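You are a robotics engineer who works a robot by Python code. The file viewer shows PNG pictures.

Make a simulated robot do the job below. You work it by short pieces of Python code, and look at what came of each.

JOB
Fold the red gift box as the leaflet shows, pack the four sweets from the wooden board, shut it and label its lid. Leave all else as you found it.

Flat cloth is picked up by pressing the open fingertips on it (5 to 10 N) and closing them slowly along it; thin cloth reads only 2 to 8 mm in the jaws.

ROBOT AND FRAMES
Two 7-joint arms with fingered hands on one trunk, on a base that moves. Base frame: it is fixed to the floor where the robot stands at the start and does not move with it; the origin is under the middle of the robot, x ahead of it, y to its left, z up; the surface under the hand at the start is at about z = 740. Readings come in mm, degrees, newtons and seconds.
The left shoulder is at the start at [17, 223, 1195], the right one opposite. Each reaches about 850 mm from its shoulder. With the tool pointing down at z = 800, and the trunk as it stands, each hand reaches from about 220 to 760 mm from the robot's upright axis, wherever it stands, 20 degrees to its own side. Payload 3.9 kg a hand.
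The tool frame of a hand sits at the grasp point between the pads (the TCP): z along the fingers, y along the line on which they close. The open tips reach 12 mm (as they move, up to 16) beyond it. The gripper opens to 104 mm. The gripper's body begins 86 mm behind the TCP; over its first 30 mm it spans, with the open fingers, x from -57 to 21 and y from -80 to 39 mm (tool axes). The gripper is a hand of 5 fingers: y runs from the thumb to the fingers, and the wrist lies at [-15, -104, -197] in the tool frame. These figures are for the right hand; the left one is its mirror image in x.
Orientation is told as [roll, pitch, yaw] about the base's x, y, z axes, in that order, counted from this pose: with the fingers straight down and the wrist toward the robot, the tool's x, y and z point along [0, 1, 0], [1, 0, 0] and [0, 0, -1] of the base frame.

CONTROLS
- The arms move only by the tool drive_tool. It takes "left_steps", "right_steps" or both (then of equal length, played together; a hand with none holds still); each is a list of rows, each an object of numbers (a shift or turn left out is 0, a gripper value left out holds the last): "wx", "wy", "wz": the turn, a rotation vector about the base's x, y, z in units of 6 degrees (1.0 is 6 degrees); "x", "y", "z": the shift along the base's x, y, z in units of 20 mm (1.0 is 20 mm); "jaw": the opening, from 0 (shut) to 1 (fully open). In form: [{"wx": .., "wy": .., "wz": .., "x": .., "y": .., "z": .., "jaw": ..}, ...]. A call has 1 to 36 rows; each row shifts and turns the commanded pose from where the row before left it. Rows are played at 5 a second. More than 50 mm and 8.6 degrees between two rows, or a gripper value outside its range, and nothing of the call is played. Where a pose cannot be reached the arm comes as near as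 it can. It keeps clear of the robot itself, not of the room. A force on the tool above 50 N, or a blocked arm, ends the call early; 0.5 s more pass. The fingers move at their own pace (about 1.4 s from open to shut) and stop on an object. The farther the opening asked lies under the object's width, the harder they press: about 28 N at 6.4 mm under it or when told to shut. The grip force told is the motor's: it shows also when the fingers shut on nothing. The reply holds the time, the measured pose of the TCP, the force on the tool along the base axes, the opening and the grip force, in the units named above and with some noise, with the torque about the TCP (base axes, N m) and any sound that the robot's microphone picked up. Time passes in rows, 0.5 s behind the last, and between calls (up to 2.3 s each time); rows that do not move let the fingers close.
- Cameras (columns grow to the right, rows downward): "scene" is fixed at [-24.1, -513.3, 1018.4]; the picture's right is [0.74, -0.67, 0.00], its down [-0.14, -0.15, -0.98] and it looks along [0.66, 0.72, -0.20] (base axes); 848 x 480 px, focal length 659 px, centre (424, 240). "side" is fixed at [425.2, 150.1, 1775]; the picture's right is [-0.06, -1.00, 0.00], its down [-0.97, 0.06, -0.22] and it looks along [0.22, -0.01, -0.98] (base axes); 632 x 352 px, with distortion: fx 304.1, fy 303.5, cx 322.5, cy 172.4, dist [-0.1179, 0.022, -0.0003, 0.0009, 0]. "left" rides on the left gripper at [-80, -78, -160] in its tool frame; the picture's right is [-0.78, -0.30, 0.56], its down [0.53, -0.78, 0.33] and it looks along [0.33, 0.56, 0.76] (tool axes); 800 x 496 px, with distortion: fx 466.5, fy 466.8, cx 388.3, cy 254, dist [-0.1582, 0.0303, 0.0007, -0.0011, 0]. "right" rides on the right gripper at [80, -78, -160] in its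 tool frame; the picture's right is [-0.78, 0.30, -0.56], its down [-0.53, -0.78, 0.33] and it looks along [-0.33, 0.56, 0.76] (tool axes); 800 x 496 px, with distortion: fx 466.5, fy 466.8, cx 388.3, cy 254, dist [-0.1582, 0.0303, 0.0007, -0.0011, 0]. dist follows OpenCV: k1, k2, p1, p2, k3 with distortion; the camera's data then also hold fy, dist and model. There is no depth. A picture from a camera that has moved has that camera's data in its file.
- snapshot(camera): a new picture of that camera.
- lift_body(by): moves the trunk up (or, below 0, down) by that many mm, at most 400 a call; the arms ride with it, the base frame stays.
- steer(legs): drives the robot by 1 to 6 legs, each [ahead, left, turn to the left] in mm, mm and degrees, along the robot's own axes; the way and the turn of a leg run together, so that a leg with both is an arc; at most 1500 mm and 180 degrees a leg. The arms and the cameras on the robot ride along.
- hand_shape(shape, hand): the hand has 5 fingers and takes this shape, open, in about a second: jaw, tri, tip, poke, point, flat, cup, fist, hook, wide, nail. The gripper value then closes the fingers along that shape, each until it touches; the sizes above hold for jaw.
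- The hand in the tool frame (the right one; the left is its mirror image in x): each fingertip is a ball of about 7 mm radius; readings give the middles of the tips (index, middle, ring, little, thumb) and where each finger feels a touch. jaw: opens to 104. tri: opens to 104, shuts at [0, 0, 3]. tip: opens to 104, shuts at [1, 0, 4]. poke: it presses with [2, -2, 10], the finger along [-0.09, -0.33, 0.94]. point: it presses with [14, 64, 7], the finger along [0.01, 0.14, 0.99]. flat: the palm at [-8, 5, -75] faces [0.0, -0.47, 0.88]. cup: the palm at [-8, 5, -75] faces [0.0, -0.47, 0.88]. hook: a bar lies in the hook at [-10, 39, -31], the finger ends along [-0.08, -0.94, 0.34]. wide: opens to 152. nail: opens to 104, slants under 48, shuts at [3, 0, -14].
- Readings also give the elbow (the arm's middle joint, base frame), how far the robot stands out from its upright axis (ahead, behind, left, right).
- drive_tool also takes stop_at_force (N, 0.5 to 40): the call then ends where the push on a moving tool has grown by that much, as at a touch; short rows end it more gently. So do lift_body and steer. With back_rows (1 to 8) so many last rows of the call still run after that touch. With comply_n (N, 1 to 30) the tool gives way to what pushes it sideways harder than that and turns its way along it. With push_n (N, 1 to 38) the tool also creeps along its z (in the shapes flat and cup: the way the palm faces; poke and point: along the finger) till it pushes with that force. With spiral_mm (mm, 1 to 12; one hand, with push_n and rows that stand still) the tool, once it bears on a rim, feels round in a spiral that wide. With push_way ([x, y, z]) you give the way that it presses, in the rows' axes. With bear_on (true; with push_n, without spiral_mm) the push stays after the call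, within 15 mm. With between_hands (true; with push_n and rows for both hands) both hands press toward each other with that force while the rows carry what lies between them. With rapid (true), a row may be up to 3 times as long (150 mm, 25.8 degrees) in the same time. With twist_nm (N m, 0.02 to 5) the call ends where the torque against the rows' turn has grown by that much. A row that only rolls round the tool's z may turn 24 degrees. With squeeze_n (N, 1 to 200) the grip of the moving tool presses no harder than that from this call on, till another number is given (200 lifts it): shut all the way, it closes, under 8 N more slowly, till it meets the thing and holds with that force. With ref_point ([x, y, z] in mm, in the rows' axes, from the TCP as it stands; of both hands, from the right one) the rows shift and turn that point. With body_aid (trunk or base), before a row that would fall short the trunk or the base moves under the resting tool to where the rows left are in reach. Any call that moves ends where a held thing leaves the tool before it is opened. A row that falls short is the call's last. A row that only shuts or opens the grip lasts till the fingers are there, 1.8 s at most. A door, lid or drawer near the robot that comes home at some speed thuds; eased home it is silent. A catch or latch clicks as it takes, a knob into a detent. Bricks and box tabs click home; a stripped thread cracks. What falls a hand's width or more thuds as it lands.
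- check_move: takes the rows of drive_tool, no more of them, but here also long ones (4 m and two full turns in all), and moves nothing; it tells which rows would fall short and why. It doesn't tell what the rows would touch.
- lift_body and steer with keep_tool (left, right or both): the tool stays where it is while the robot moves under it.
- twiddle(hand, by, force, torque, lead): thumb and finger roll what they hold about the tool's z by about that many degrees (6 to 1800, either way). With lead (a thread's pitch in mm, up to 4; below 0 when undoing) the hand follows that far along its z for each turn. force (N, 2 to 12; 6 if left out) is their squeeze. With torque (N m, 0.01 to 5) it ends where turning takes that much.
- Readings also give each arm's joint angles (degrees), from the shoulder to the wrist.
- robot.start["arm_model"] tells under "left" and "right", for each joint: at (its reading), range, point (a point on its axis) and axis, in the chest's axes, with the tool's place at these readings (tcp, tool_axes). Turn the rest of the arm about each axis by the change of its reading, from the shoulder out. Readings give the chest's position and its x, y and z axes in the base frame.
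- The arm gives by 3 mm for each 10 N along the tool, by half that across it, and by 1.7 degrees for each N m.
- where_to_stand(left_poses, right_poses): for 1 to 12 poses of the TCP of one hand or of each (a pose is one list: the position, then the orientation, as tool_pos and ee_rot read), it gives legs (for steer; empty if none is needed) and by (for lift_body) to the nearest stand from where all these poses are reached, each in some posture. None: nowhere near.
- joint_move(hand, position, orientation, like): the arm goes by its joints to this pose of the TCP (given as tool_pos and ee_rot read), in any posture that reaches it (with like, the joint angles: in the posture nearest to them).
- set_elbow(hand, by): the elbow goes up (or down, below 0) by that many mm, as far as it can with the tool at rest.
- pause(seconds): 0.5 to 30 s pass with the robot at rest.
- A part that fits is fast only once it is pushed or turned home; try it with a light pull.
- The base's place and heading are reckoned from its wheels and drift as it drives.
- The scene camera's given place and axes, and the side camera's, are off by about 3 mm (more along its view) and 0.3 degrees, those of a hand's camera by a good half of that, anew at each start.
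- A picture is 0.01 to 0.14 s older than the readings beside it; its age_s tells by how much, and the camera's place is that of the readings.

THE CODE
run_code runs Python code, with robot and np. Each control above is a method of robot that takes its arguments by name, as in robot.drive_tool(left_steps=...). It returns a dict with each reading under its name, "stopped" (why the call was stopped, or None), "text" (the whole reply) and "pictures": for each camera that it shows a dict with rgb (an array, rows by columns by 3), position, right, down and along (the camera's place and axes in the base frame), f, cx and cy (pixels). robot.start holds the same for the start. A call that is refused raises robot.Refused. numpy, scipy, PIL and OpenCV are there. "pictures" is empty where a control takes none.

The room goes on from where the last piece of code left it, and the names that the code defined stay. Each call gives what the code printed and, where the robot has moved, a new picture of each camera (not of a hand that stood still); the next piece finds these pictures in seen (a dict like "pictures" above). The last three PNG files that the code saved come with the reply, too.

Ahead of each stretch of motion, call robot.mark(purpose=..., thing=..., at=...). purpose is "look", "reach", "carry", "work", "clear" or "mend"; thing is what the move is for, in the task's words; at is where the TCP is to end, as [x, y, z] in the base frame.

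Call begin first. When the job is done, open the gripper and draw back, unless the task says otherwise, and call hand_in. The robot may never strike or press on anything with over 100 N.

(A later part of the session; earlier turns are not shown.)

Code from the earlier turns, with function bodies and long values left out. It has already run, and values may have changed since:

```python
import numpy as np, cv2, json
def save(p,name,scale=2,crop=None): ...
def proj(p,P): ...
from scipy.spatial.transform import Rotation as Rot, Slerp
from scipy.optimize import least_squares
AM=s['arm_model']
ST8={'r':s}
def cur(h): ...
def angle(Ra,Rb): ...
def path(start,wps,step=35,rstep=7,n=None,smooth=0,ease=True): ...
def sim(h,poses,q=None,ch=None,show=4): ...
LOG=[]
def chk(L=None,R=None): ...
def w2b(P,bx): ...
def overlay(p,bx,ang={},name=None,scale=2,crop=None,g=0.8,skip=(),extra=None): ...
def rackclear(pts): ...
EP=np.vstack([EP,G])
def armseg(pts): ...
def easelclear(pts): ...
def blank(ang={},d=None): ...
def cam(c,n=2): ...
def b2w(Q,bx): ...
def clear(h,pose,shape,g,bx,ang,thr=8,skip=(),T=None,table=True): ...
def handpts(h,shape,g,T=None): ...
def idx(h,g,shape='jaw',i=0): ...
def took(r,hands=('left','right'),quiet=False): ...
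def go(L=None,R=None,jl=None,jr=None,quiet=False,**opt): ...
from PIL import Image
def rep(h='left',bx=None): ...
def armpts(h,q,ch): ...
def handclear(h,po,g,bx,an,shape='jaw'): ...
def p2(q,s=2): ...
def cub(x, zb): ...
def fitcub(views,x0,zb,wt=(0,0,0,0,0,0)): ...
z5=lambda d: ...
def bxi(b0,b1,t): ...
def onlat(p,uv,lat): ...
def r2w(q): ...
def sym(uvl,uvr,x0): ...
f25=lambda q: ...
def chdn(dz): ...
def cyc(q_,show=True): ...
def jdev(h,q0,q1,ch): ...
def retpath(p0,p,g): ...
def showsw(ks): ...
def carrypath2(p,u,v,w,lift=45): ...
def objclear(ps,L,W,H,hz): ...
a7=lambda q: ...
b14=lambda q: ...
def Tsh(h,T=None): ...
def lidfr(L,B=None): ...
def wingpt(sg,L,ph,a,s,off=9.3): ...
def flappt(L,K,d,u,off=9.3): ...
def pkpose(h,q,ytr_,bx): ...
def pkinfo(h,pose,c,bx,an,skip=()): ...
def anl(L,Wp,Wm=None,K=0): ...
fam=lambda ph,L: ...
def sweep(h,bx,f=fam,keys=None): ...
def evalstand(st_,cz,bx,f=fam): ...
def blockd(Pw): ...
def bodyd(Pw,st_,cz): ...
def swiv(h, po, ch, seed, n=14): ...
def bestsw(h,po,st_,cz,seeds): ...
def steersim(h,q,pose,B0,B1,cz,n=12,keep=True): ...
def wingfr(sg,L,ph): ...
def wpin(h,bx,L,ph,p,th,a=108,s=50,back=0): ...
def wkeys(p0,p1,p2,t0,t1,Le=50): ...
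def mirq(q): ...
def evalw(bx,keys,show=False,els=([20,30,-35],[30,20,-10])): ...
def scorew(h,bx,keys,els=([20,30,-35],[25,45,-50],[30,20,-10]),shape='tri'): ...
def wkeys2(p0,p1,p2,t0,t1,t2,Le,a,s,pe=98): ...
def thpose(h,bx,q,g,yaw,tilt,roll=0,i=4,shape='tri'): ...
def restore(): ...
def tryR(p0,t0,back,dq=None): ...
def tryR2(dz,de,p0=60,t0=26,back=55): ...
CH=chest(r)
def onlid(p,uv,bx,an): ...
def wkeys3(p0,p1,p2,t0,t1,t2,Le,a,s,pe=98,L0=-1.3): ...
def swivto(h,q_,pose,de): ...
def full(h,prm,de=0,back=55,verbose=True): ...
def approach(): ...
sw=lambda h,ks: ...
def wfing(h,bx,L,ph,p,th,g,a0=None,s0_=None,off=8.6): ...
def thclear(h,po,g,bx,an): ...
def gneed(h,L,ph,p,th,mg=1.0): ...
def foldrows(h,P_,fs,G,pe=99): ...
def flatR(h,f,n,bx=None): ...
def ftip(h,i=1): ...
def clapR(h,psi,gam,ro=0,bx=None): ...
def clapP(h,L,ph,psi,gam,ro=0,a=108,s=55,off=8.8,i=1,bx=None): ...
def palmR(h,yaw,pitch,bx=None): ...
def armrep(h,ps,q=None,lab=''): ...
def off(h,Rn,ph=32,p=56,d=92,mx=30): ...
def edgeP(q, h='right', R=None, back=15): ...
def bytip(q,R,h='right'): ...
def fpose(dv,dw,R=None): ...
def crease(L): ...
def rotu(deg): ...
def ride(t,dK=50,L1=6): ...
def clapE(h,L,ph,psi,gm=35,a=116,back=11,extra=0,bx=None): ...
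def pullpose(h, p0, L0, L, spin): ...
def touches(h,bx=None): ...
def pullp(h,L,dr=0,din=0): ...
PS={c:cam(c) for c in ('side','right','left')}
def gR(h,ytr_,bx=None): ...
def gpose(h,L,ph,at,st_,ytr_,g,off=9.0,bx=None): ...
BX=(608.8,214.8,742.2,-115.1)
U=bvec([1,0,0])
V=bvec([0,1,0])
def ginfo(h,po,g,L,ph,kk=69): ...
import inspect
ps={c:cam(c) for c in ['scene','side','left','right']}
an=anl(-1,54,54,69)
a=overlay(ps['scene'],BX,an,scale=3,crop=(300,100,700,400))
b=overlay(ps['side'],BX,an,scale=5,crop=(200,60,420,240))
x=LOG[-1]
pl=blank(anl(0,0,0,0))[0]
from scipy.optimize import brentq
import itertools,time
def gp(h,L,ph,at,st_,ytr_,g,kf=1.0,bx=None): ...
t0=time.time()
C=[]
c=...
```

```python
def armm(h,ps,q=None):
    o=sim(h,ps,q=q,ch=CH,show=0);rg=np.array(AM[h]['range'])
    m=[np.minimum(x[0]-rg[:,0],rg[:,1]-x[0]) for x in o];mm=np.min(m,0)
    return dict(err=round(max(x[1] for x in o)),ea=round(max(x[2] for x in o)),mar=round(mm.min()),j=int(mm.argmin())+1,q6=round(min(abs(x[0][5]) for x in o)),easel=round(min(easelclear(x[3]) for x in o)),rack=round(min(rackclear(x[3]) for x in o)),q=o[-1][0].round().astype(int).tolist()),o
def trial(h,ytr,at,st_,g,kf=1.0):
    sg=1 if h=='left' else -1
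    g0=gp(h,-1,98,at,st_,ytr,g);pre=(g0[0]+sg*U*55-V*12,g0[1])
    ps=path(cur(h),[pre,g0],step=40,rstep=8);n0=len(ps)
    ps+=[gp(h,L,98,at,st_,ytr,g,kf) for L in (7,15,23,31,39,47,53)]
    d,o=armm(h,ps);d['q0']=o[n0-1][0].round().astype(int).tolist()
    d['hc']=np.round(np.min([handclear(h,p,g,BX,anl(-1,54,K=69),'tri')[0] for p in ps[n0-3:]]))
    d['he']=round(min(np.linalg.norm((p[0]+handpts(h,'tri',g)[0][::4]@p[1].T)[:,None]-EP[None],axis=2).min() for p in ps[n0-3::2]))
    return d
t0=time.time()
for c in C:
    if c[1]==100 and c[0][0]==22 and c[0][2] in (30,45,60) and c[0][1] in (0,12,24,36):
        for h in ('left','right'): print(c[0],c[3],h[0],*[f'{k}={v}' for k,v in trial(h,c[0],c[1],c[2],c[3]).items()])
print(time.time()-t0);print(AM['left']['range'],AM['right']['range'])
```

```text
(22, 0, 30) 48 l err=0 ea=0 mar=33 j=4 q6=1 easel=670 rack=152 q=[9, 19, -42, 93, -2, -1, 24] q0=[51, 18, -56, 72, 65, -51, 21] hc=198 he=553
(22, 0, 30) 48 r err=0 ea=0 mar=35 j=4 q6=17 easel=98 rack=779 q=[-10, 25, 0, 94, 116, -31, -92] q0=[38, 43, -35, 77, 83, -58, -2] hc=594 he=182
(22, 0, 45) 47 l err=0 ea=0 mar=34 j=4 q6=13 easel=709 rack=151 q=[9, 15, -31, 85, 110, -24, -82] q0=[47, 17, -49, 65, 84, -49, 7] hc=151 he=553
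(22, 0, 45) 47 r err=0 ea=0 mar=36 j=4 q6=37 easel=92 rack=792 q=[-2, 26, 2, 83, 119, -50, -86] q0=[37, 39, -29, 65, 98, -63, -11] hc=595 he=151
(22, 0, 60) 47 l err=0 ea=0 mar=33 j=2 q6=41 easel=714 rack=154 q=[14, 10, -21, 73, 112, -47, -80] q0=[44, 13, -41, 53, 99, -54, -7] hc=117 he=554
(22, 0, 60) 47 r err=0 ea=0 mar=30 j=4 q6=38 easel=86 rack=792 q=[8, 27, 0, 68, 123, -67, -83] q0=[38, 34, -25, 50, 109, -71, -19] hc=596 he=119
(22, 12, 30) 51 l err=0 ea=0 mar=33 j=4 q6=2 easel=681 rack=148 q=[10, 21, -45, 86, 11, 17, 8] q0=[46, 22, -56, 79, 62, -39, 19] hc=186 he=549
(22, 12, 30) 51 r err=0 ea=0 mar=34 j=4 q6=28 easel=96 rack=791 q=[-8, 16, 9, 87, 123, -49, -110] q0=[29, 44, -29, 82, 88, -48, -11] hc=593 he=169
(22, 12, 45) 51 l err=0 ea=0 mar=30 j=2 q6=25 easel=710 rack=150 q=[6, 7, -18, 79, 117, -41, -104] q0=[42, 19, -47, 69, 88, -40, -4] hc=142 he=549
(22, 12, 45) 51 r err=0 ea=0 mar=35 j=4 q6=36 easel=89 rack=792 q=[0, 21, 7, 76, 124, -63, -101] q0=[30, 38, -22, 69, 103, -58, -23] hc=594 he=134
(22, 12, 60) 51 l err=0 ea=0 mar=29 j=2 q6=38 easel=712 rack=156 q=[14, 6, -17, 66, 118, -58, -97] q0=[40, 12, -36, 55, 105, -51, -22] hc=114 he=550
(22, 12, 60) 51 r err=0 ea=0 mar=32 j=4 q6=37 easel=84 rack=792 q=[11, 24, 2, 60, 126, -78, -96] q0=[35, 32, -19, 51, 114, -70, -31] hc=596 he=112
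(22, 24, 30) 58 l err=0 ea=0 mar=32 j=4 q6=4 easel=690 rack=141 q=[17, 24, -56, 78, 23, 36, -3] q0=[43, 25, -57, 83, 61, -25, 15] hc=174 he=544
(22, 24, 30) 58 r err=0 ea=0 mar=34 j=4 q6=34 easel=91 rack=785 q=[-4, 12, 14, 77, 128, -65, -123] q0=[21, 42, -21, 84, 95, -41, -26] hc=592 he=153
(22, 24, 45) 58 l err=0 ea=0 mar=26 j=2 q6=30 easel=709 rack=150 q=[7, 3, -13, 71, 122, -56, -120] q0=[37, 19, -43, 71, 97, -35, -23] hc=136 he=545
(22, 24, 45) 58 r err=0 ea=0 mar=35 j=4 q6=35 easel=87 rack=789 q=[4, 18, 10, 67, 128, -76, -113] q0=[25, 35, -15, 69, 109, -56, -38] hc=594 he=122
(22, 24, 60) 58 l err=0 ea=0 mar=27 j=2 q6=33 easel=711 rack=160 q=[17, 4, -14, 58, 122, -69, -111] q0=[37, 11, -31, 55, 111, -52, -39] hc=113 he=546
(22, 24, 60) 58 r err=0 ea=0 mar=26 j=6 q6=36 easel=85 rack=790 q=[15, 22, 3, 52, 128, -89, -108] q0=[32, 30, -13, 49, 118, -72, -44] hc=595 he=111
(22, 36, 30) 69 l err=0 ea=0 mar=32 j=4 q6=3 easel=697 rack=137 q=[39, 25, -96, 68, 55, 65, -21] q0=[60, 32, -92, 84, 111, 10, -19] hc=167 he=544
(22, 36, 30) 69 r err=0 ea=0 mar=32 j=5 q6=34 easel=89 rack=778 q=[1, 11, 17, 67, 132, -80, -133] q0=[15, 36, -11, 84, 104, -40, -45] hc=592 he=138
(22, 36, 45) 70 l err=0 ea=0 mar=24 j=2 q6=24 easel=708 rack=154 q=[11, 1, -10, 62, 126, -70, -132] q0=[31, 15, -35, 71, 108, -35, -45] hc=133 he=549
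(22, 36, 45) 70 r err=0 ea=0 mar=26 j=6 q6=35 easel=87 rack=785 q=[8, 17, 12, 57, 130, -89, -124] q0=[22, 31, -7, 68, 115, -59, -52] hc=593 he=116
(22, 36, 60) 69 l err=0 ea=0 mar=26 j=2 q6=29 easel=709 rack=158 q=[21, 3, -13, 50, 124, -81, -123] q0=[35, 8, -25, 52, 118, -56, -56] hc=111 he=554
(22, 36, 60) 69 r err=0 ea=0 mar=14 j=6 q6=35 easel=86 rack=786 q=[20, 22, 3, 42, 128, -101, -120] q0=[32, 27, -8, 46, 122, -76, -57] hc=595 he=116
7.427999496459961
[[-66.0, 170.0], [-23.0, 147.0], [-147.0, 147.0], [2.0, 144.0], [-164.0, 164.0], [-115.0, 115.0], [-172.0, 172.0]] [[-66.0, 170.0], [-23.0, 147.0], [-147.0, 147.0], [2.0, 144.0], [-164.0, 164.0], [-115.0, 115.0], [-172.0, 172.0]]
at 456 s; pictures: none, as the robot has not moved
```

```python
print(EP.shape,EP.min(0).round(),EP.max(0).round())
top=EP[EP[:,2]>EP[:,2].max()-15];print(top.min(0).round(),top.max(0).round())
qn=np.array(ST8['r']['right_joint angles']);pts,po=armpts('right',qn,CH);print('now',easelclear(pts),np.round(pts).tolist())
for ytr,g in (((22,0,45),47),((22,0,35),48),((15,0,40),44)):
  for kf in (1,0.7):
    h='right';g0=gp(h,-1,98,100,45,ytr,g);pre=(g0[0]-U*55-V*12,g0[1]);ps=path(cur(h),[pre,g0],step=40,rstep=8);n0=len(ps)
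    ps+=[gp(h,L,98,100,45,ytr,g,kf) for L in (7,15,23,31,39,47,53)]
    o=sim(h,ps,ch=CH,show=0);print(ytr,kf,n0,[round(easelclear(x[3])) for x in o])
    x=o[-1];S=armseg(x[3]);D=np.linalg.norm(S[:,None]-EP[None],axis=2);i,j=np.unravel_index(D.argmin(),D.shape);print('  ',i,len(S),S[i].round(),EP[j].round(),D.min().round(),'elb',x[3][3].round(),'wr',x[3][5].round())
save(ps_['side'] if 'ps_' in globals() else cam('side'),'a.png',scale=3,crop=(200,0,560,300))
```

```text
(328, 3) [ 867. -320.  747.] [1225.  107. 1007.]
[ 867. -238. 1007.] [1103.  107. 1007.]
now 108.86589937242425 [[466.0, -218.0, 1270.0], [531.0, -244.0, 1270.0], [611.0, -281.0, 1228.0], [804.0, -350.0, 1122.0], [810.0, -257.0, 1090.0], [788.0, -57.0, 1045.0], [759.0, -20.0, 1017.0]]
(22, 0, 45) 1 9 [105, 97, 92, 93, 100, 116, 142, 136, 135, 114, 105, 104, 112, 127, 139, 143]
   21 24 [783. -75. 928.] [ 904. -150.  927.] 143.0 elb [ 668. -290.  976.] wr [808. -27. 918.]
(22, 0, 45) 0.7 9 [105, 97, 92, 93, 100, 116, 142, 136, 135, 116, 106, 103, 104, 110, 121, 133]
   16 24 [ 749. -183.  980.] [ 867. -238. 1007.] 133.0 elb [ 710. -285.  998.] wr [818.  -6. 947.]
(22, 0, 35) 1 10 [107, 101, 98, 96, 98, 104, 115, 132, 129, 129, 107, 99, 98, 103, 121, 151, 162]
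   21 24 [754. -90. 934.] [ 904. -150.  927.] 162.0 elb [ 655. -313.  974.] wr [776. -40. 925.]
(22, 0, 35) 0.7 10 [107, 101, 98, 96, 98, 104, 115, 132, 129, 129, 110, 101, 97, 98, 101, 112, 127]
   16 24 [ 746. -202.  993.] [ 867. -238. 1007.] 127.0 elb [ 722. -308. 1012.] wr [787. -16. 960.]
(15, 0, 40) 1 9 [106, 100, 96, 95, 98, 105, 120, 117, 116, 102, 97, 99, 111, 136, 153, 156]
   22 24 [771. -68. 911.] [ 904. -150.  905.] 156.0 elb [ 637. -302.  965.] wr [785. -44. 905.]
(15, 0, 40) 0.7 9 [106, 100, 96, 95, 98, 105, 120, 117, 116, 103, 99, 97, 99, 108, 126, 143]
   16 24 [ 732. -205.  975.] [ 867. -238. 1007.] 143.0 elb [ 696. -307.  994.] wr [794. -25. 941.]
at 456 s; pictures: a.png
```

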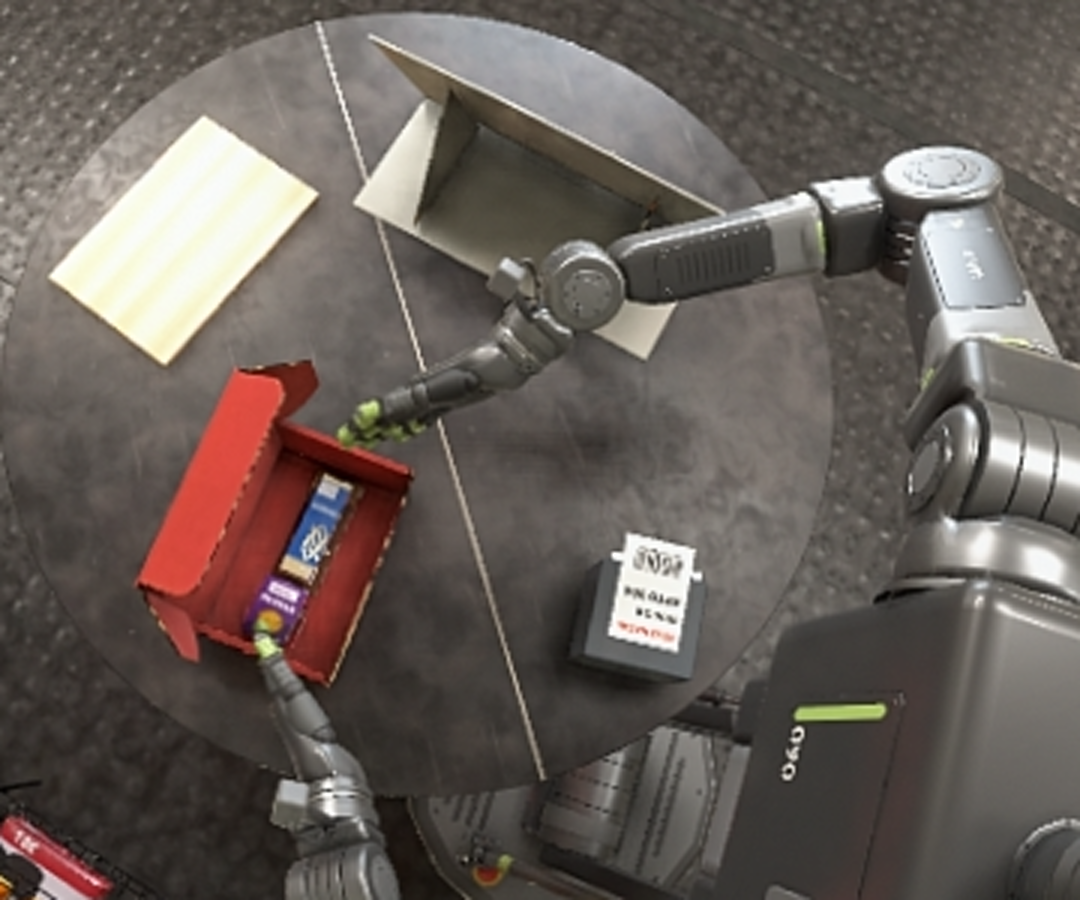

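```python
YT={'left':(22,8,46),'right':(22,2,42)};SG={'left':1,'right':-1};GG={}
for h in YT:
    GG[h]=brentq(lambda g:ginfo(h,gp(h,-1,100,104,45,YT[h],g),g,-1,100)[0],35,70)
print(GG)
def gq(h,L,ph,a,s,g=None,off_=9.0,kf=1.0,bx=None):
    bx=bx or BX;g=GG[h] if g is None else g;O,e,t,m=wingfr(SG[h],L,ph);R=rotu(kf*(L+1))@gR(h,YT[h],bx)
    return (b2w(O+a*e+s*t+off_*m,bx)-R@idx(h,g,'tri',4),R)
AP={}
for h in YT:
    sg=SG[h];an=anl(-1,54,K=69);R=gR(h,YT[h])
    print(h,'shape here',clear(h,cur(h),'tri',104,BX,an,thr=20))
    def tp(q,g): return (b2w([sg*q[0],q[1],q[2]],BX)-R@idx(h,g,'tri',4),R)
    g2=GG[h]+4;w2=gq(h,-1,54,108,42,g2,off_=19)
    mid=(b2w([sg*150,25,250],BX),Slerp([0,1],Rot.from_matrix([cur(h)[1],R]))(0.62).as_matrix())
    w1=tp((180,-52,232),g2)
    ps=path(cur(h),[mid,w1,w2],n=11,smooth=1);gs=np.r_[np.linspace(104,g2,8)[1:],[g2]*4]
    AP[h]=(ps,gs)
    for p,g in zip(ps,gs):
        T=w2b(p[0]+np.array([idx(h,g,'tri',i) for i in (0,1,4)])@p[1].T,BX).round()
        print('  ',T.astype(int).tolist(),clear(h,p,'tri',g,BX,an,thr=14))
    print(armm(h,ps)[0],'step',np.round([np.linalg.norm(b[0]-a[0]) for a,b in zip([cur(h)]+ps,ps)]),np.round([angle(a[1],b[1]) for a,b in zip([cur(h)]+ps,ps)],1))
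```

```text
{'left': 49.576819931067156, 'right': 47.96723345027316}
left shape here []
   [[85, 40, 194], [90, 47, 180], [89, 142, 240]] []
   [[95, 28, 207], [101, 34, 193], [102, 127, 241]] []
   [[106, 16, 221], [113, 20, 206], [118, 110, 244]] []
   [[117, 4, 233], [125, 6, 219], [133, 92, 247]] []
   [[128, -9, 244], [137, -9, 229], [147, 71, 249]] []
   [[136, -29, 249], [145, -30, 235], [158, 44, 248]] []
   [[142, -55, 250], [152, -58, 236], [166, 9, 243]] []
   [[145, -85, 247], [155, -90, 234], [173, -23, 236]] []
   [[142, -109, 237], [152, -115, 225], [173, -49, 223]] []
   [[132, -122, 219], [142, -128, 206], [163, -63, 204]] []
   [[121, -129, 202], [131, -135, 189], [152, -69, 187]] [(10, 'th', 'Wp')]
{'err': 0, 'ea': 0, 'mar': 32, 'j': 4, 'q6': 45, 'easel': 714, 'rack': 141, 'q': [46, 18, -43, 60, 92, -49, -9]} step [14. 19. 22. 22. 23. 26. 31. 32. 28. 25. 21.] [3.3 6.6 6.6 6.6 6.6 6.4 6.1 6.1 5.1 0.  0. ]
right shape here []
   [[-85, 43, 194], [-90, 50, 180], [-90, 144, 240]] []
   [[-95, 31, 207], [-101, 37, 192], [-104, 128, 242]] []
   [[-106, 18, 220], [-114, 22, 205], [-119, 110, 245]] []
   [[-118, 5, 232], [-126, 8, 217], [-134, 91, 248]] []
   [[-128, -9, 242], [-138, -8, 228], [-148, 70, 251]] []
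   [[-136, -29, 246], [-146, -30, 232], [-159, 42, 249]] []
   [[-142, -55, 245], [-153, -57, 232], [-166, 7, 243]] [(14, 'f1', 'Wm')]
   [[-145, -85, 241], [-156, -89, 228], [-173, -24, 236]] []
   [[-142, -109, 230], [-153, -114, 218], [-172, -49, 223]] []
   [[-132, -122, 211], [-143, -127, 199], [-162, -63, 204]] []
   [[-121, -128, 194], [-132, -133, 183], [-152, -69, 187]] [(10, 'th', 'Wm')]
{'err': 0, 'ea': 0, 'mar': 34, 'j': 4, 'q6': 37, 'easel': 107, 'rack': 792, 'q': [42, 38, -28, 56, 98, -66, -19]} step [14. 20. 23. 23. 23. 26. 31. 32. 27. 25. 21.] [3.3 6.6 6.6 6.6 6.6 6.2 5.9 5.9 4.8 0.  0. ]
at 456 s; pictures: none, as the robot has not moved
```

```python
for h in YT:
    sg=SG[h];R=gR(h,YT[h]);g2=GG[h]+4;w2=gq(h,-1,54,108,42,g2,off_=19)
    tp=lambda q,g:(b2w([sg*q[0],q[1],q[2]],BX)-R@idx(h,g,'tri',4),R)
    mid=(b2w([sg*152,25,256],BX),Slerp([0,1],Rot.from_matrix([cur(h)[1],R]))(0.62).as_matrix())
    AP[h]=(path(cur(h),[mid,tp((183,-52,238),g2),w2],n=11,smooth=1),np.r_[np.linspace(104,g2,8)[1:],[g2]*4])
    print(h,[clear(h,p,'tri',g,BX,anl(-1,54,K=69),thr=16) for p,g in zip(*AP[h])],armm(h,AP[h][0])[0])
robot.mark(purpose='reach',thing='left wing and lid of the gift box',at=AP['left'][0][-1][0].round().tolist())
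for h in ('left','right'):
    r=robot.hand_shape(shape='tri',hand=h);took(r,[h],True)
chk(AP['left'][0],AP['right'][0])
print(ST8['r']['left_fingertips'],ST8['r']['right_fingertips'])
```

```text
left [[], [], [], [], [], [], [], [], [], [(15, 'th', 'Wp')], [(10, 'th', 'Wp')]] {'err': 0, 'ea': 0, 'mar': 32, 'j': 4, 'q6': 46, 'easel': 715, 'rack': 141, 'q': [46, 18, -43, 60, 92, -49, -9]}
right [[], [], [], [], [], [], [], [], [], [(15, 'th', 'Wm')], [(10, 'th', 'Wm')]] {'err': 0, 'ea': 0, 'mar': 34, 'j': 4, 'q6': 37, 'easel': 108, 'rack': 792, 'q': [42, 38, -28, 56, 98, -66, -19]}
check: every row is in reach
left fingertips at the last pose, as now bent (base frame): [[572.0, 399.0, 949.0], [566.0, 409.0, 936.0], [478.0, 402.0, 955.0], [469.0, 411.0, 952.0], [482.0, 326.0, 928.0]]
right fingertips at the last pose, as now bent (base frame): [[777.0, 305.0, 939.0], [789.0, 306.0, 927.0], [834.0, 235.0, 955.0], [848.0, 234.0, 954.0], [772.0, 189.0, 934.0]]
[[-8.5, 59.2, 4.0], [9.3, 59.0, 4.3], [26.0, -6.0, -55.1], [35.8, -7.5, -62.6], [0.7, -58.9, 1.4]] [[8.8, 60.0, 1.8], [-9.2, 62.3, 3.8], [-24.4, -6.3, -52.1], [-37.5, -7.7, -56.7], [9.4, -53.0, 3.8]]
at 458 s; pictures: scene, right, left, side
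```

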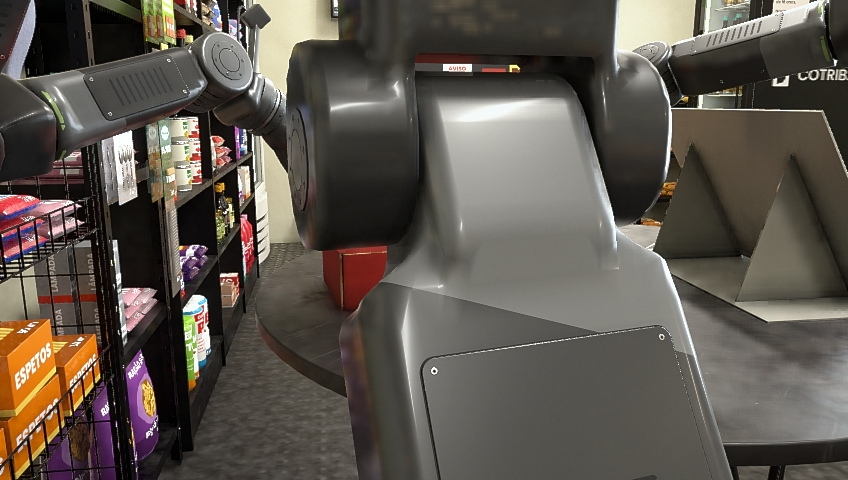

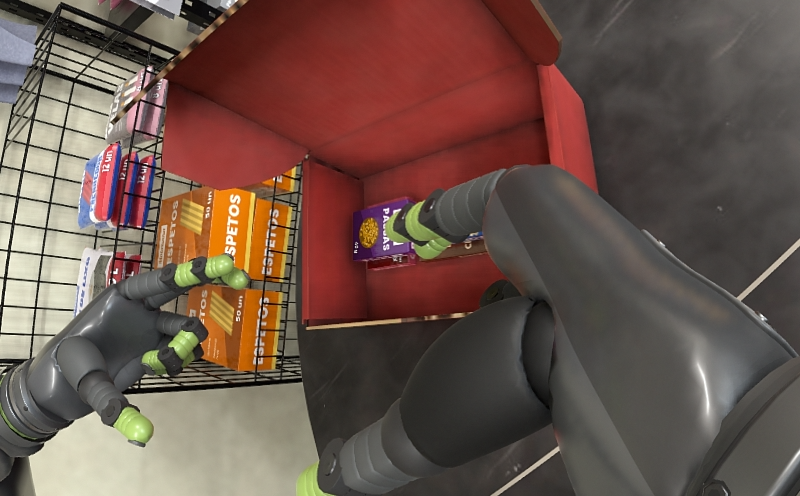

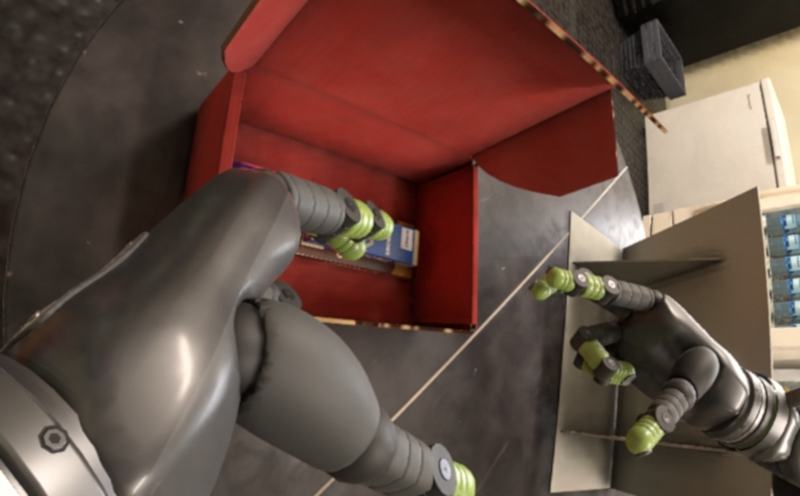

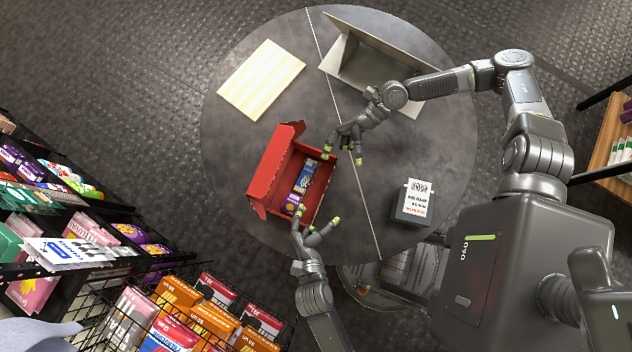

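```python
robot.mark(purpose='reach',thing='wings and lid of the gift box',at=AP['left'][0][-1][0].round().tolist())
r=go(AP['left'][0],AP['right'][0],AP['left'][1]/104,AP['right'][1]/104)
rep('left');rep('right')
def look(an,bx=None,sc=1):
    global PS
    bx=bx or BX;PS={c:cam(c) for c in ['side','left','right']}
    Image.fromarray(overlay(PS['side'],bx,an,scale=6,crop=(225,95,375,245))).save('a.png')
    Image.fromarray(np.hstack([overlay(PS['left'],bx,an,scale=sc),overlay(PS['right'],bx,an,scale=sc)])).save('b.png')
look(anl(-1,54,K=69))
```

```text
t 461.6 stopped None
  left [524.6, 369.3, 936.3] [-46.2, -8.2, 42.6] F [0.0, 0.2, 0.0] gap 52.9 gf 0.0 q [46.0, 17.0, -41.0, 59.0, 91.0, -50.0, -10.0]
  right [781.8, 247.1, 933.3] [42.2, -2.0, 86.6] F [-0.7, -0.1, 1.0] gap 51.6 gf 0.0 q [42.0, 38.0, -27.0, 56.0, 97.0, -67.0, -19.0]
  > left joints allow a turn about the tool's z of: [30.0, -110.0]
  > right joints allow a turn about the tool's z of: [120.0, -30.0]
  > stops so far: 2, the hardest at 54 N
left F [ 0.08 -0.18  0.  ] M [ 0.03 -0.01  0.  ] tcp [ 141.8 -104.2  194.1]
right F [0.59 0.39 1.  ] M [ 0.02 -0.    0.03] tcp [-143.  -102.6  191.1]
 y [ 33.9  34.4  -6.   -7.5 -34. ] tips [[121.5, -131.7, 201.7], [131.4, -138.0, 191.0], [198.5, -118.1, 212.4], [210.3, -121.6, 210.3], [152.0, -72.3, 187.4]]
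 touch None
left F [ 0.08 -0.18  0.  ] M [ 0.03 -0.01  0.  ] tcp [ 141.8 -104.2  194.1]
right F [0.59 0.39 1.  ] M [ 0.02 -0.    0.03] tcp [-143.  -102.6  191.1]
 y [ 33.5  33.6  -6.8  -8.5 -33.5] tips [[-122.5, -130.5, 194.6], [-133.1, -135.1, 184.7], [-197.6, -116.2, 214.7], [-210.0, -119.3, 212.8], [-153.3, -70.8, 187.1]]
 touch None
Traceback (most recent call last):
  File "code347", line 9, in <module>
    look(anl(-1,54,K=69))
    ~~~~^^^^^^^^^^^^^^^^^
  File "code347", line 7, in look
    Image.fromarray(overlay(PS['side'],bx,an,scale=6,crop=(225,95,375,245))).save('a.png')
                    ~~~~~~~^^^^^^^^^^^^^^^^^^^^^^^^^^^^^^^^^^^^^^^^^^^^^^^^
  File "code19", line 47, in overlay
    n=max(2,int(np.linalg.norm(A_-B_)/3));uv=proj(p,A_+np.linspace(0,1,n)[:,None]*(B_-A_))
                                             ~~~~^^^^^^^^^^^^^^^^^^^^^^^^^^^^^^^^^^^^^^^^^
  File "code2", line 10, in proj
    k1,k2,p1,p2,k3=D(p); r2=x*x+y*y
                   ~^^^
TypeError: 'numpy.ndarray' object is not callable
at 462 s; pictures: scene, right, left, side
```

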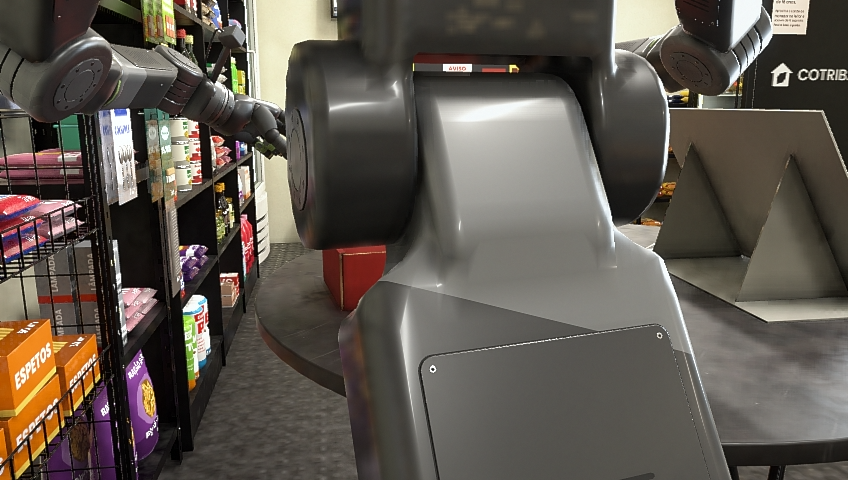

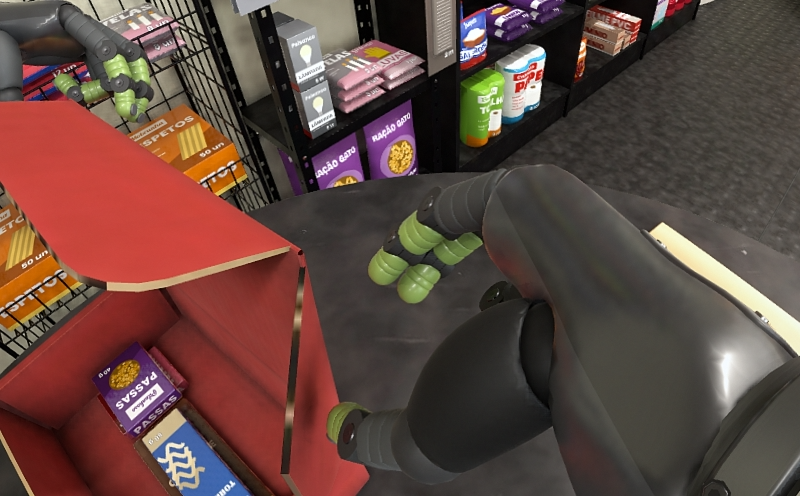

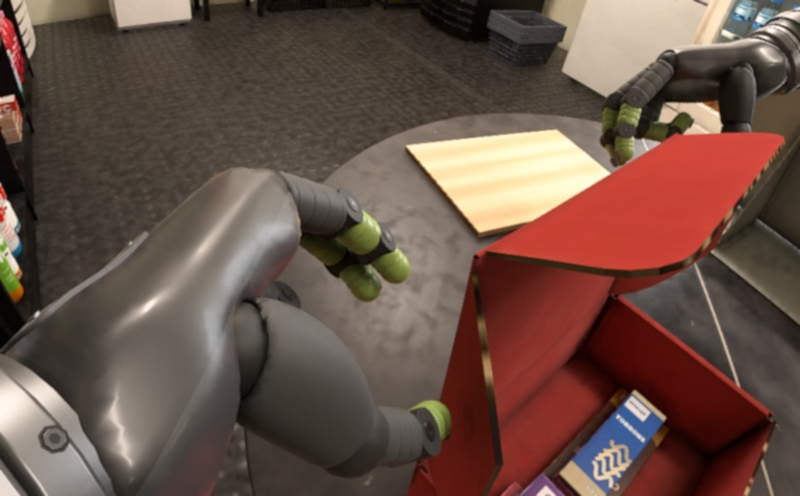

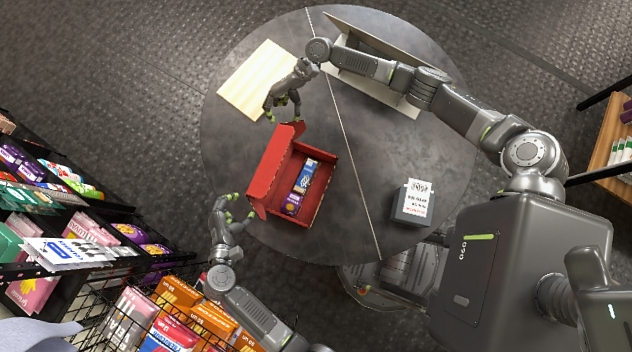

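```python
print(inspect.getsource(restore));restore()
print(D)
look(anl(-1,54,K=69))
```

```text
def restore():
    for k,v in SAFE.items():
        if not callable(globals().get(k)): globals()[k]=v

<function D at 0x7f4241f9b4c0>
at 462 s; pictures: a.png, b.png
```

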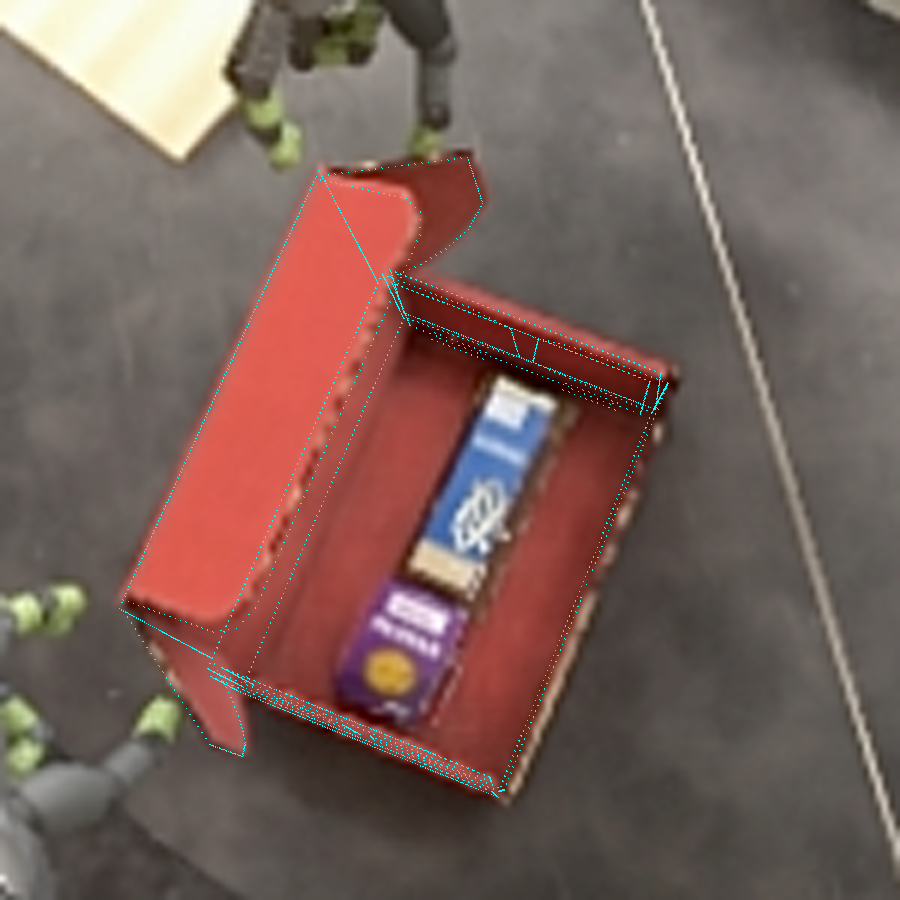

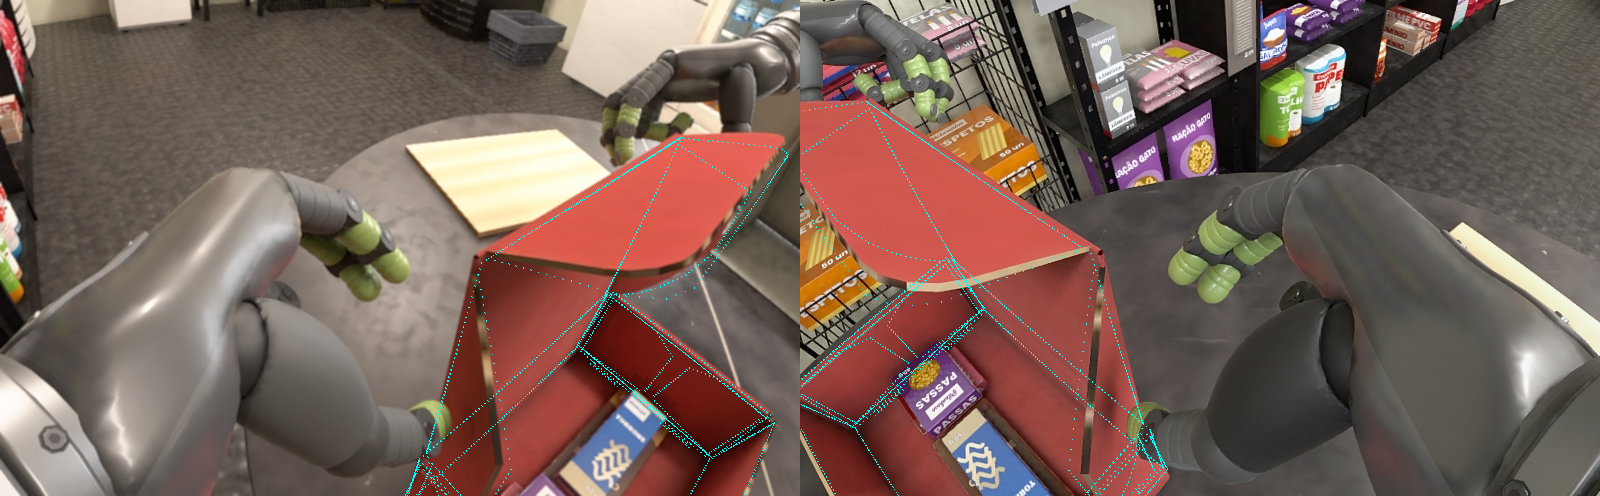

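```python
an=anl(-1,54,K=69)
Image.fromarray(overlay(PS['left'],BX,an,scale=3,crop=(400,110,800,496))).save('a.png')
Image.fromarray(overlay(PS['right'],BX,an,scale=3,crop=(0,80,400,496))).save('b.png')
```

```text
at 462 s; pictures: a.png, b.png
```

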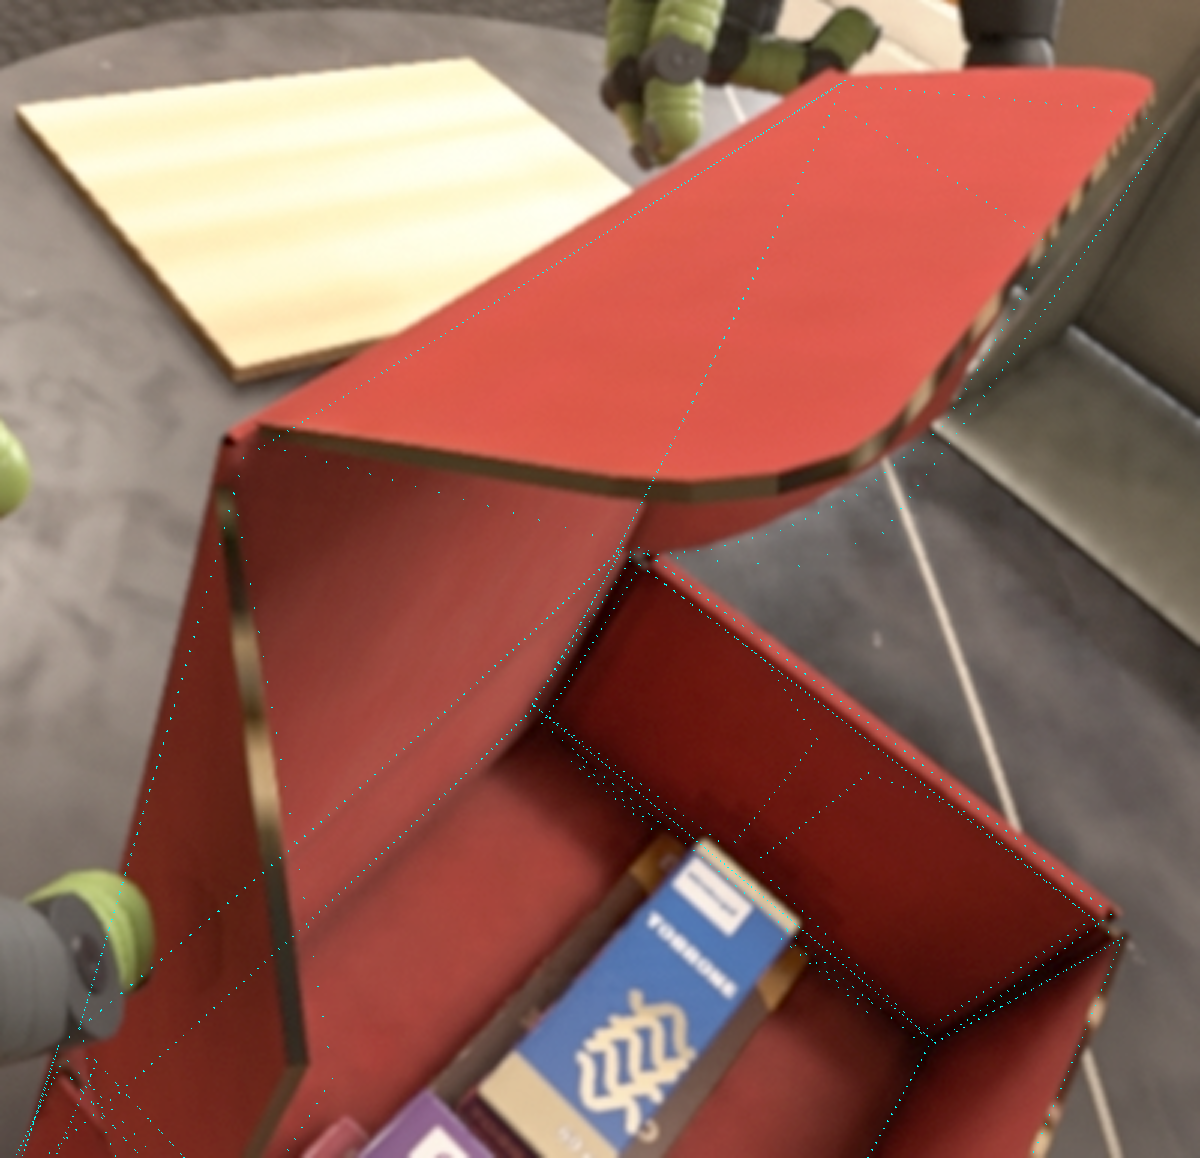

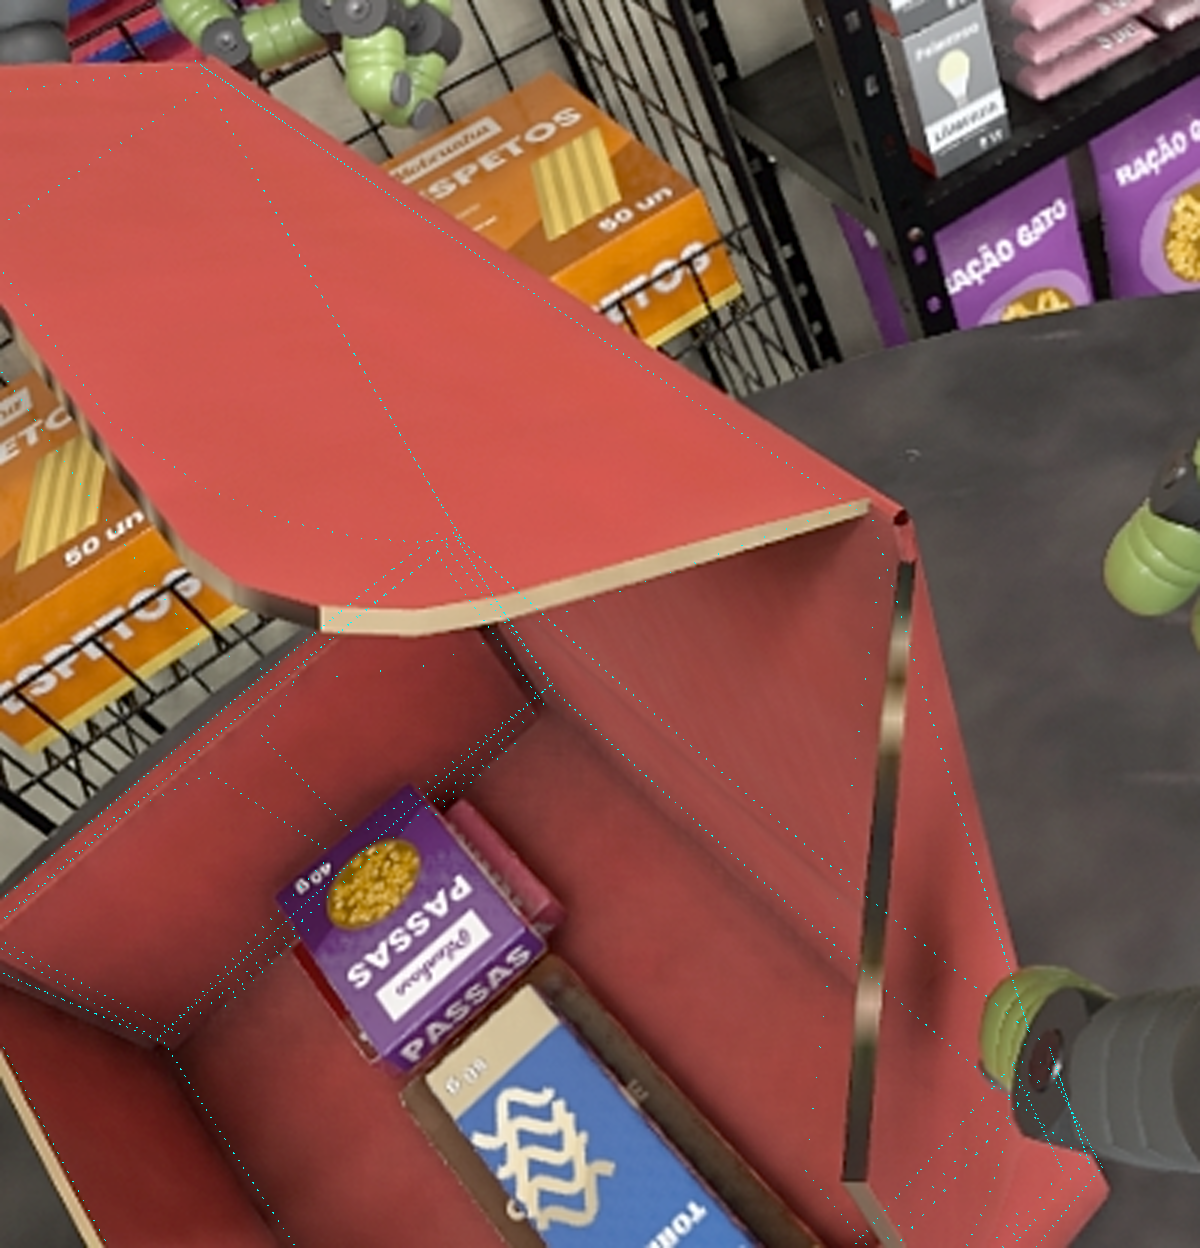

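```python
pxl=lambda X,Y:np.array([400+(X+.5)/3-.5,110+(Y+.5)/3-.5]);pxr=lambda X,Y:np.array([(X+.5)/3-.5,80+(Y+.5)/3-.5])
def tri2(obs,x0):
    o=least_squares(lambda x:np.concatenate([proj(p,b2w(x,BX)[None])[0]-uv for p,uv in obs]),x0);return o.x.round(1),o.fun.round(1)
print('left corner',tri2([(PS['left'],pxl(230,441)),(PS['right'],pxr(208,63))],[112,-93,232]))
print('right corner',tri2([(PS['left'],pxl(836,74)),(PS['right'],pxr(902,518))],[-112,-93,232]))
def fitall(x):
    du,dv,L,al_,dl_,Wp,Wm,Kk,fl_=x;H,e,n=lidfr(L);H=H+[du,dv,0];P=lambda p,q,uv:proj(p,b2w(q,BX)[None])[0]-uv;X=np.array([1.,0,0])
    cl=H+al_*X+dl_*e;cr=H-al_*X+dl_*e;w=lambda sg,ph,a,s:H+sg*al_*X+a*e+s*(sg*X*np.cos(np.radians(ph))+n*np.sin(np.radians(ph)))
    t=e*np.cos(np.radians(Kk))+n*np.sin(np.radians(Kk))
    return np.r_[P(PS['left'],cl,pxl(230,441)),P(PS['right'],cl,pxr(208,63)),P(PS['left'],cr,pxl(836,74)),P(PS['right'],cr,pxr(902,518)),P(PS['left'],w(1,Wp,126,68.5),pxl(297,1066)),P(PS['right'],w(-1,Wm,126,68.5),pxr(855,1182)),
      P(PS['left'],H+dl_*e+90.7*X+fl_*t,pxl(880,447)),P(PS['right'],H+dl_*e-90.7*X+fl_*t,pxr(232,592)),0.3*dv]
o=least_squares(fitall,[0,0,-1,112,154,54,54,69,70]);print(o.x.round(1),o.fun.round(1))
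```

```text
left corner (array([110.5, -98.6, 230.8]), array([ 0.6,  1. ,  1. , -1.7]))
right corner (array([-114.4,  -98.3,  231. ]), array([ 0.1,  0.2,  0.1, -0.1]))
[ -2.7   2.3  -2.7 113.3 154.5  50.7  52.4  65.4  70. ] [ 2.2  0.9 -0.6 -2.1  1.7 -0.6  1.8  1.7 -0.1 -2.7 -0.   0.1 -2.8  2.5
 -2.8 -2.2  0.7]
at 462 s; pictures: none, as the robot has not moved
```

```python
BX=(BX[0]-2*U[0],BX[1]-2*U[1],BX[2],BX[3]);print(BX)
spec=[(-3,56,107,42),(-3,70,106,43),(-3,84,105,44),(-3,96,104,45),(0,100,102,45),(5,100,100,45),(10,100,98.5,45),(15,100,97,45)]
FP={};FG={}
for h in YT:
    gs=np.r_[np.linspace(GG[h]+4,GG[h],4)[1:],[GG[h]]*5]
    FP[h]=[gq(h,L_,ph,a_,s_,g) for (L_,ph,a_,s_),g in zip(spec,gs)];FG[h]=gs
    print(h,[ (round(i[0],1),round(i[2]),round(i[4]),i[5]) for i in (ginfo(h,p,g,sp[0],sp[1],66) for p,g,sp in zip(FP[h],gs,spec))],armm(h,FP[h])[0])
    print(np.round([np.linalg.norm(b[0]-a[0]) for a,b in zip([cur(h)]+FP[h],FP[h])]))
chk(FP['left'],FP['right'])
robot.mark(purpose='work',thing='wings and lid of the gift box',at=FP['left'][-1][0].round().tolist())
r=go(FP['left'],FP['right'],FG['left']/104,FG['right']/104)
rep('left');rep('right')
look(anl(15,100,K=66))
```

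```text
(np.float64(610.6111375980222), np.float64(213.95160115450923), 742.2, -115.1)
left [(np.float64(18.5), 113, 13, 'th/Wp'), (np.float64(9.8), 105, 17, 'th/Wp'), (np.float64(3.1), 96, 18, 'f0/L'), (np.float64(0.2), 87, 15, 'f0/L'), (np.float64(-0.0), 84, 14, 'f0/L'), (np.float64(-0.0), 84, 14, 'f0/L'), (np.float64(-0.0), 84, 14, 'f0/L'), (np.float64(-0.0), 84, 14, 'f0/L')] {'err': 0, 'ea': 0, 'mar': 39, 'j': 2, 'q6': 33, 'easel': 733, 'rack': 177, 'q': [32, 21, -43, 80, 83, -33, -13]}
[13. 11. 11. 10.  7. 10. 10. 10.]
right [(np.float64(18.6), -113, 12, 'th/Wm'), (np.float64(9.8), -105, 15, 'th/Wm'), (np.float64(3.1), -96, 17, 'th/Wm'), (np.float64(0.2), -87, 17, 'f0/L'), (np.float64(-0.0), -84, 16, 'f0/L'), (np.float64(-0.0), -84, 16, 'f0/L'), (np.float64(-0.0), -84, 16, 'f0/L'), (np.float64(-0.0), -84, 16, 'f0/L')] {'err': 0, 'ea': 0, 'mar': 48, 'j': 6, 'q6': 49, 'easel': 106, 'rack': 792, 'q': [20, 42, -20, 82, 98, -49, -24]}
[10. 11. 11. 10.  7. 10. 10.  9.]
check: every row is in reach
left fingertips at the last pose, as now bent (base frame): [[565.0, 310.0, 935.0], [560.0, 322.0, 926.0], [488.0, 327.0, 942.0], [479.0, 336.0, 940.0], [515.0, 275.0, 905.0]]
right fingertips at the last pose, as now bent (base frame): [[715.0, 243.0, 928.0], [729.0, 246.0, 919.0], [775.0, 195.0, 944.0], [788.0, 194.0, 943.0], [720.0, 180.0, 905.0]]
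t 463.7 stopped None
  left [536.9, 297.9, 920.4] [-39.6, -22.5, 41.1] F [-1.0, 1.3, 2.6] gap 50.6 gf 0.1 q [33.0, 21.0, -44.0, 81.0, 83.0, -32.0, -11.0]
  right [724.3, 212.1, 918.0] [35.5, -16.7, 88.1] F [1.7, -0.7, 1.1] gap 47.7 gf 0.0 q [20.0, 43.0, -21.0, 82.0, 98.0, -48.0, -24.0]
  > left_touch: [[-10.5, 28.1, 5.0], -, -, -, [-4.7, -30.5, 8.0]]
  > right_touch: [-, -, -, -, [4.3, -28.3, 6.9]]
  > left joints allow a turn about the tool's z of: [80.0, 0.0]
  > right joints allow a turn about the tool's z of: [200.0, -80.0]
  > stops so far: 2, the hardest at 54 N
left F [ 1.46 -0.75  2.6 ] M [0.06 0.03 0.  ] tcp [102.4 -44.8 178.2]
right F [-1.84 -0.09  1.1 ] M [0.06 0.02 0.02] tcp [-103.7  -46.5  175.8]
 y [ 32.6  31.2  -8.1  -7.5 -32.7] tips [[82.1, -67.7, 193.1], [93.8, -76.2, 181.8], [159.1, -50.5, 199.6], [170.8, -56.7, 198.8], [110.6, -16.3, 163.7]]
 touch [[-10.5, 28.1, 5.0], None, None, None, [-4.7, -30.5, 8.0]]
left F [ 1.46 -0.75  2.6 ] M [0.06 0.03 0.  ] tcp [102.4 -44.8 178.2]
right F [-1.84 -0.09  1.1 ] M [0.06 0.02 0.02] tcp [-103.7  -46.5  175.8]
 y [ 30.7  30.1  -8.1  -8.5 -32. ] tips [[-84.1, -70.0, 185.1], [-95.7, -77.0, 176.7], [-157.5, -51.6, 202.7], [-170.4, -56.9, 202.0], [-113.2, -18.0, 164.1]]
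 touch [None, None, None, None, [4.3, -28.3, 6.9]]
at 464 s; pictures: scene, right, left, side, a.png, b.png
```

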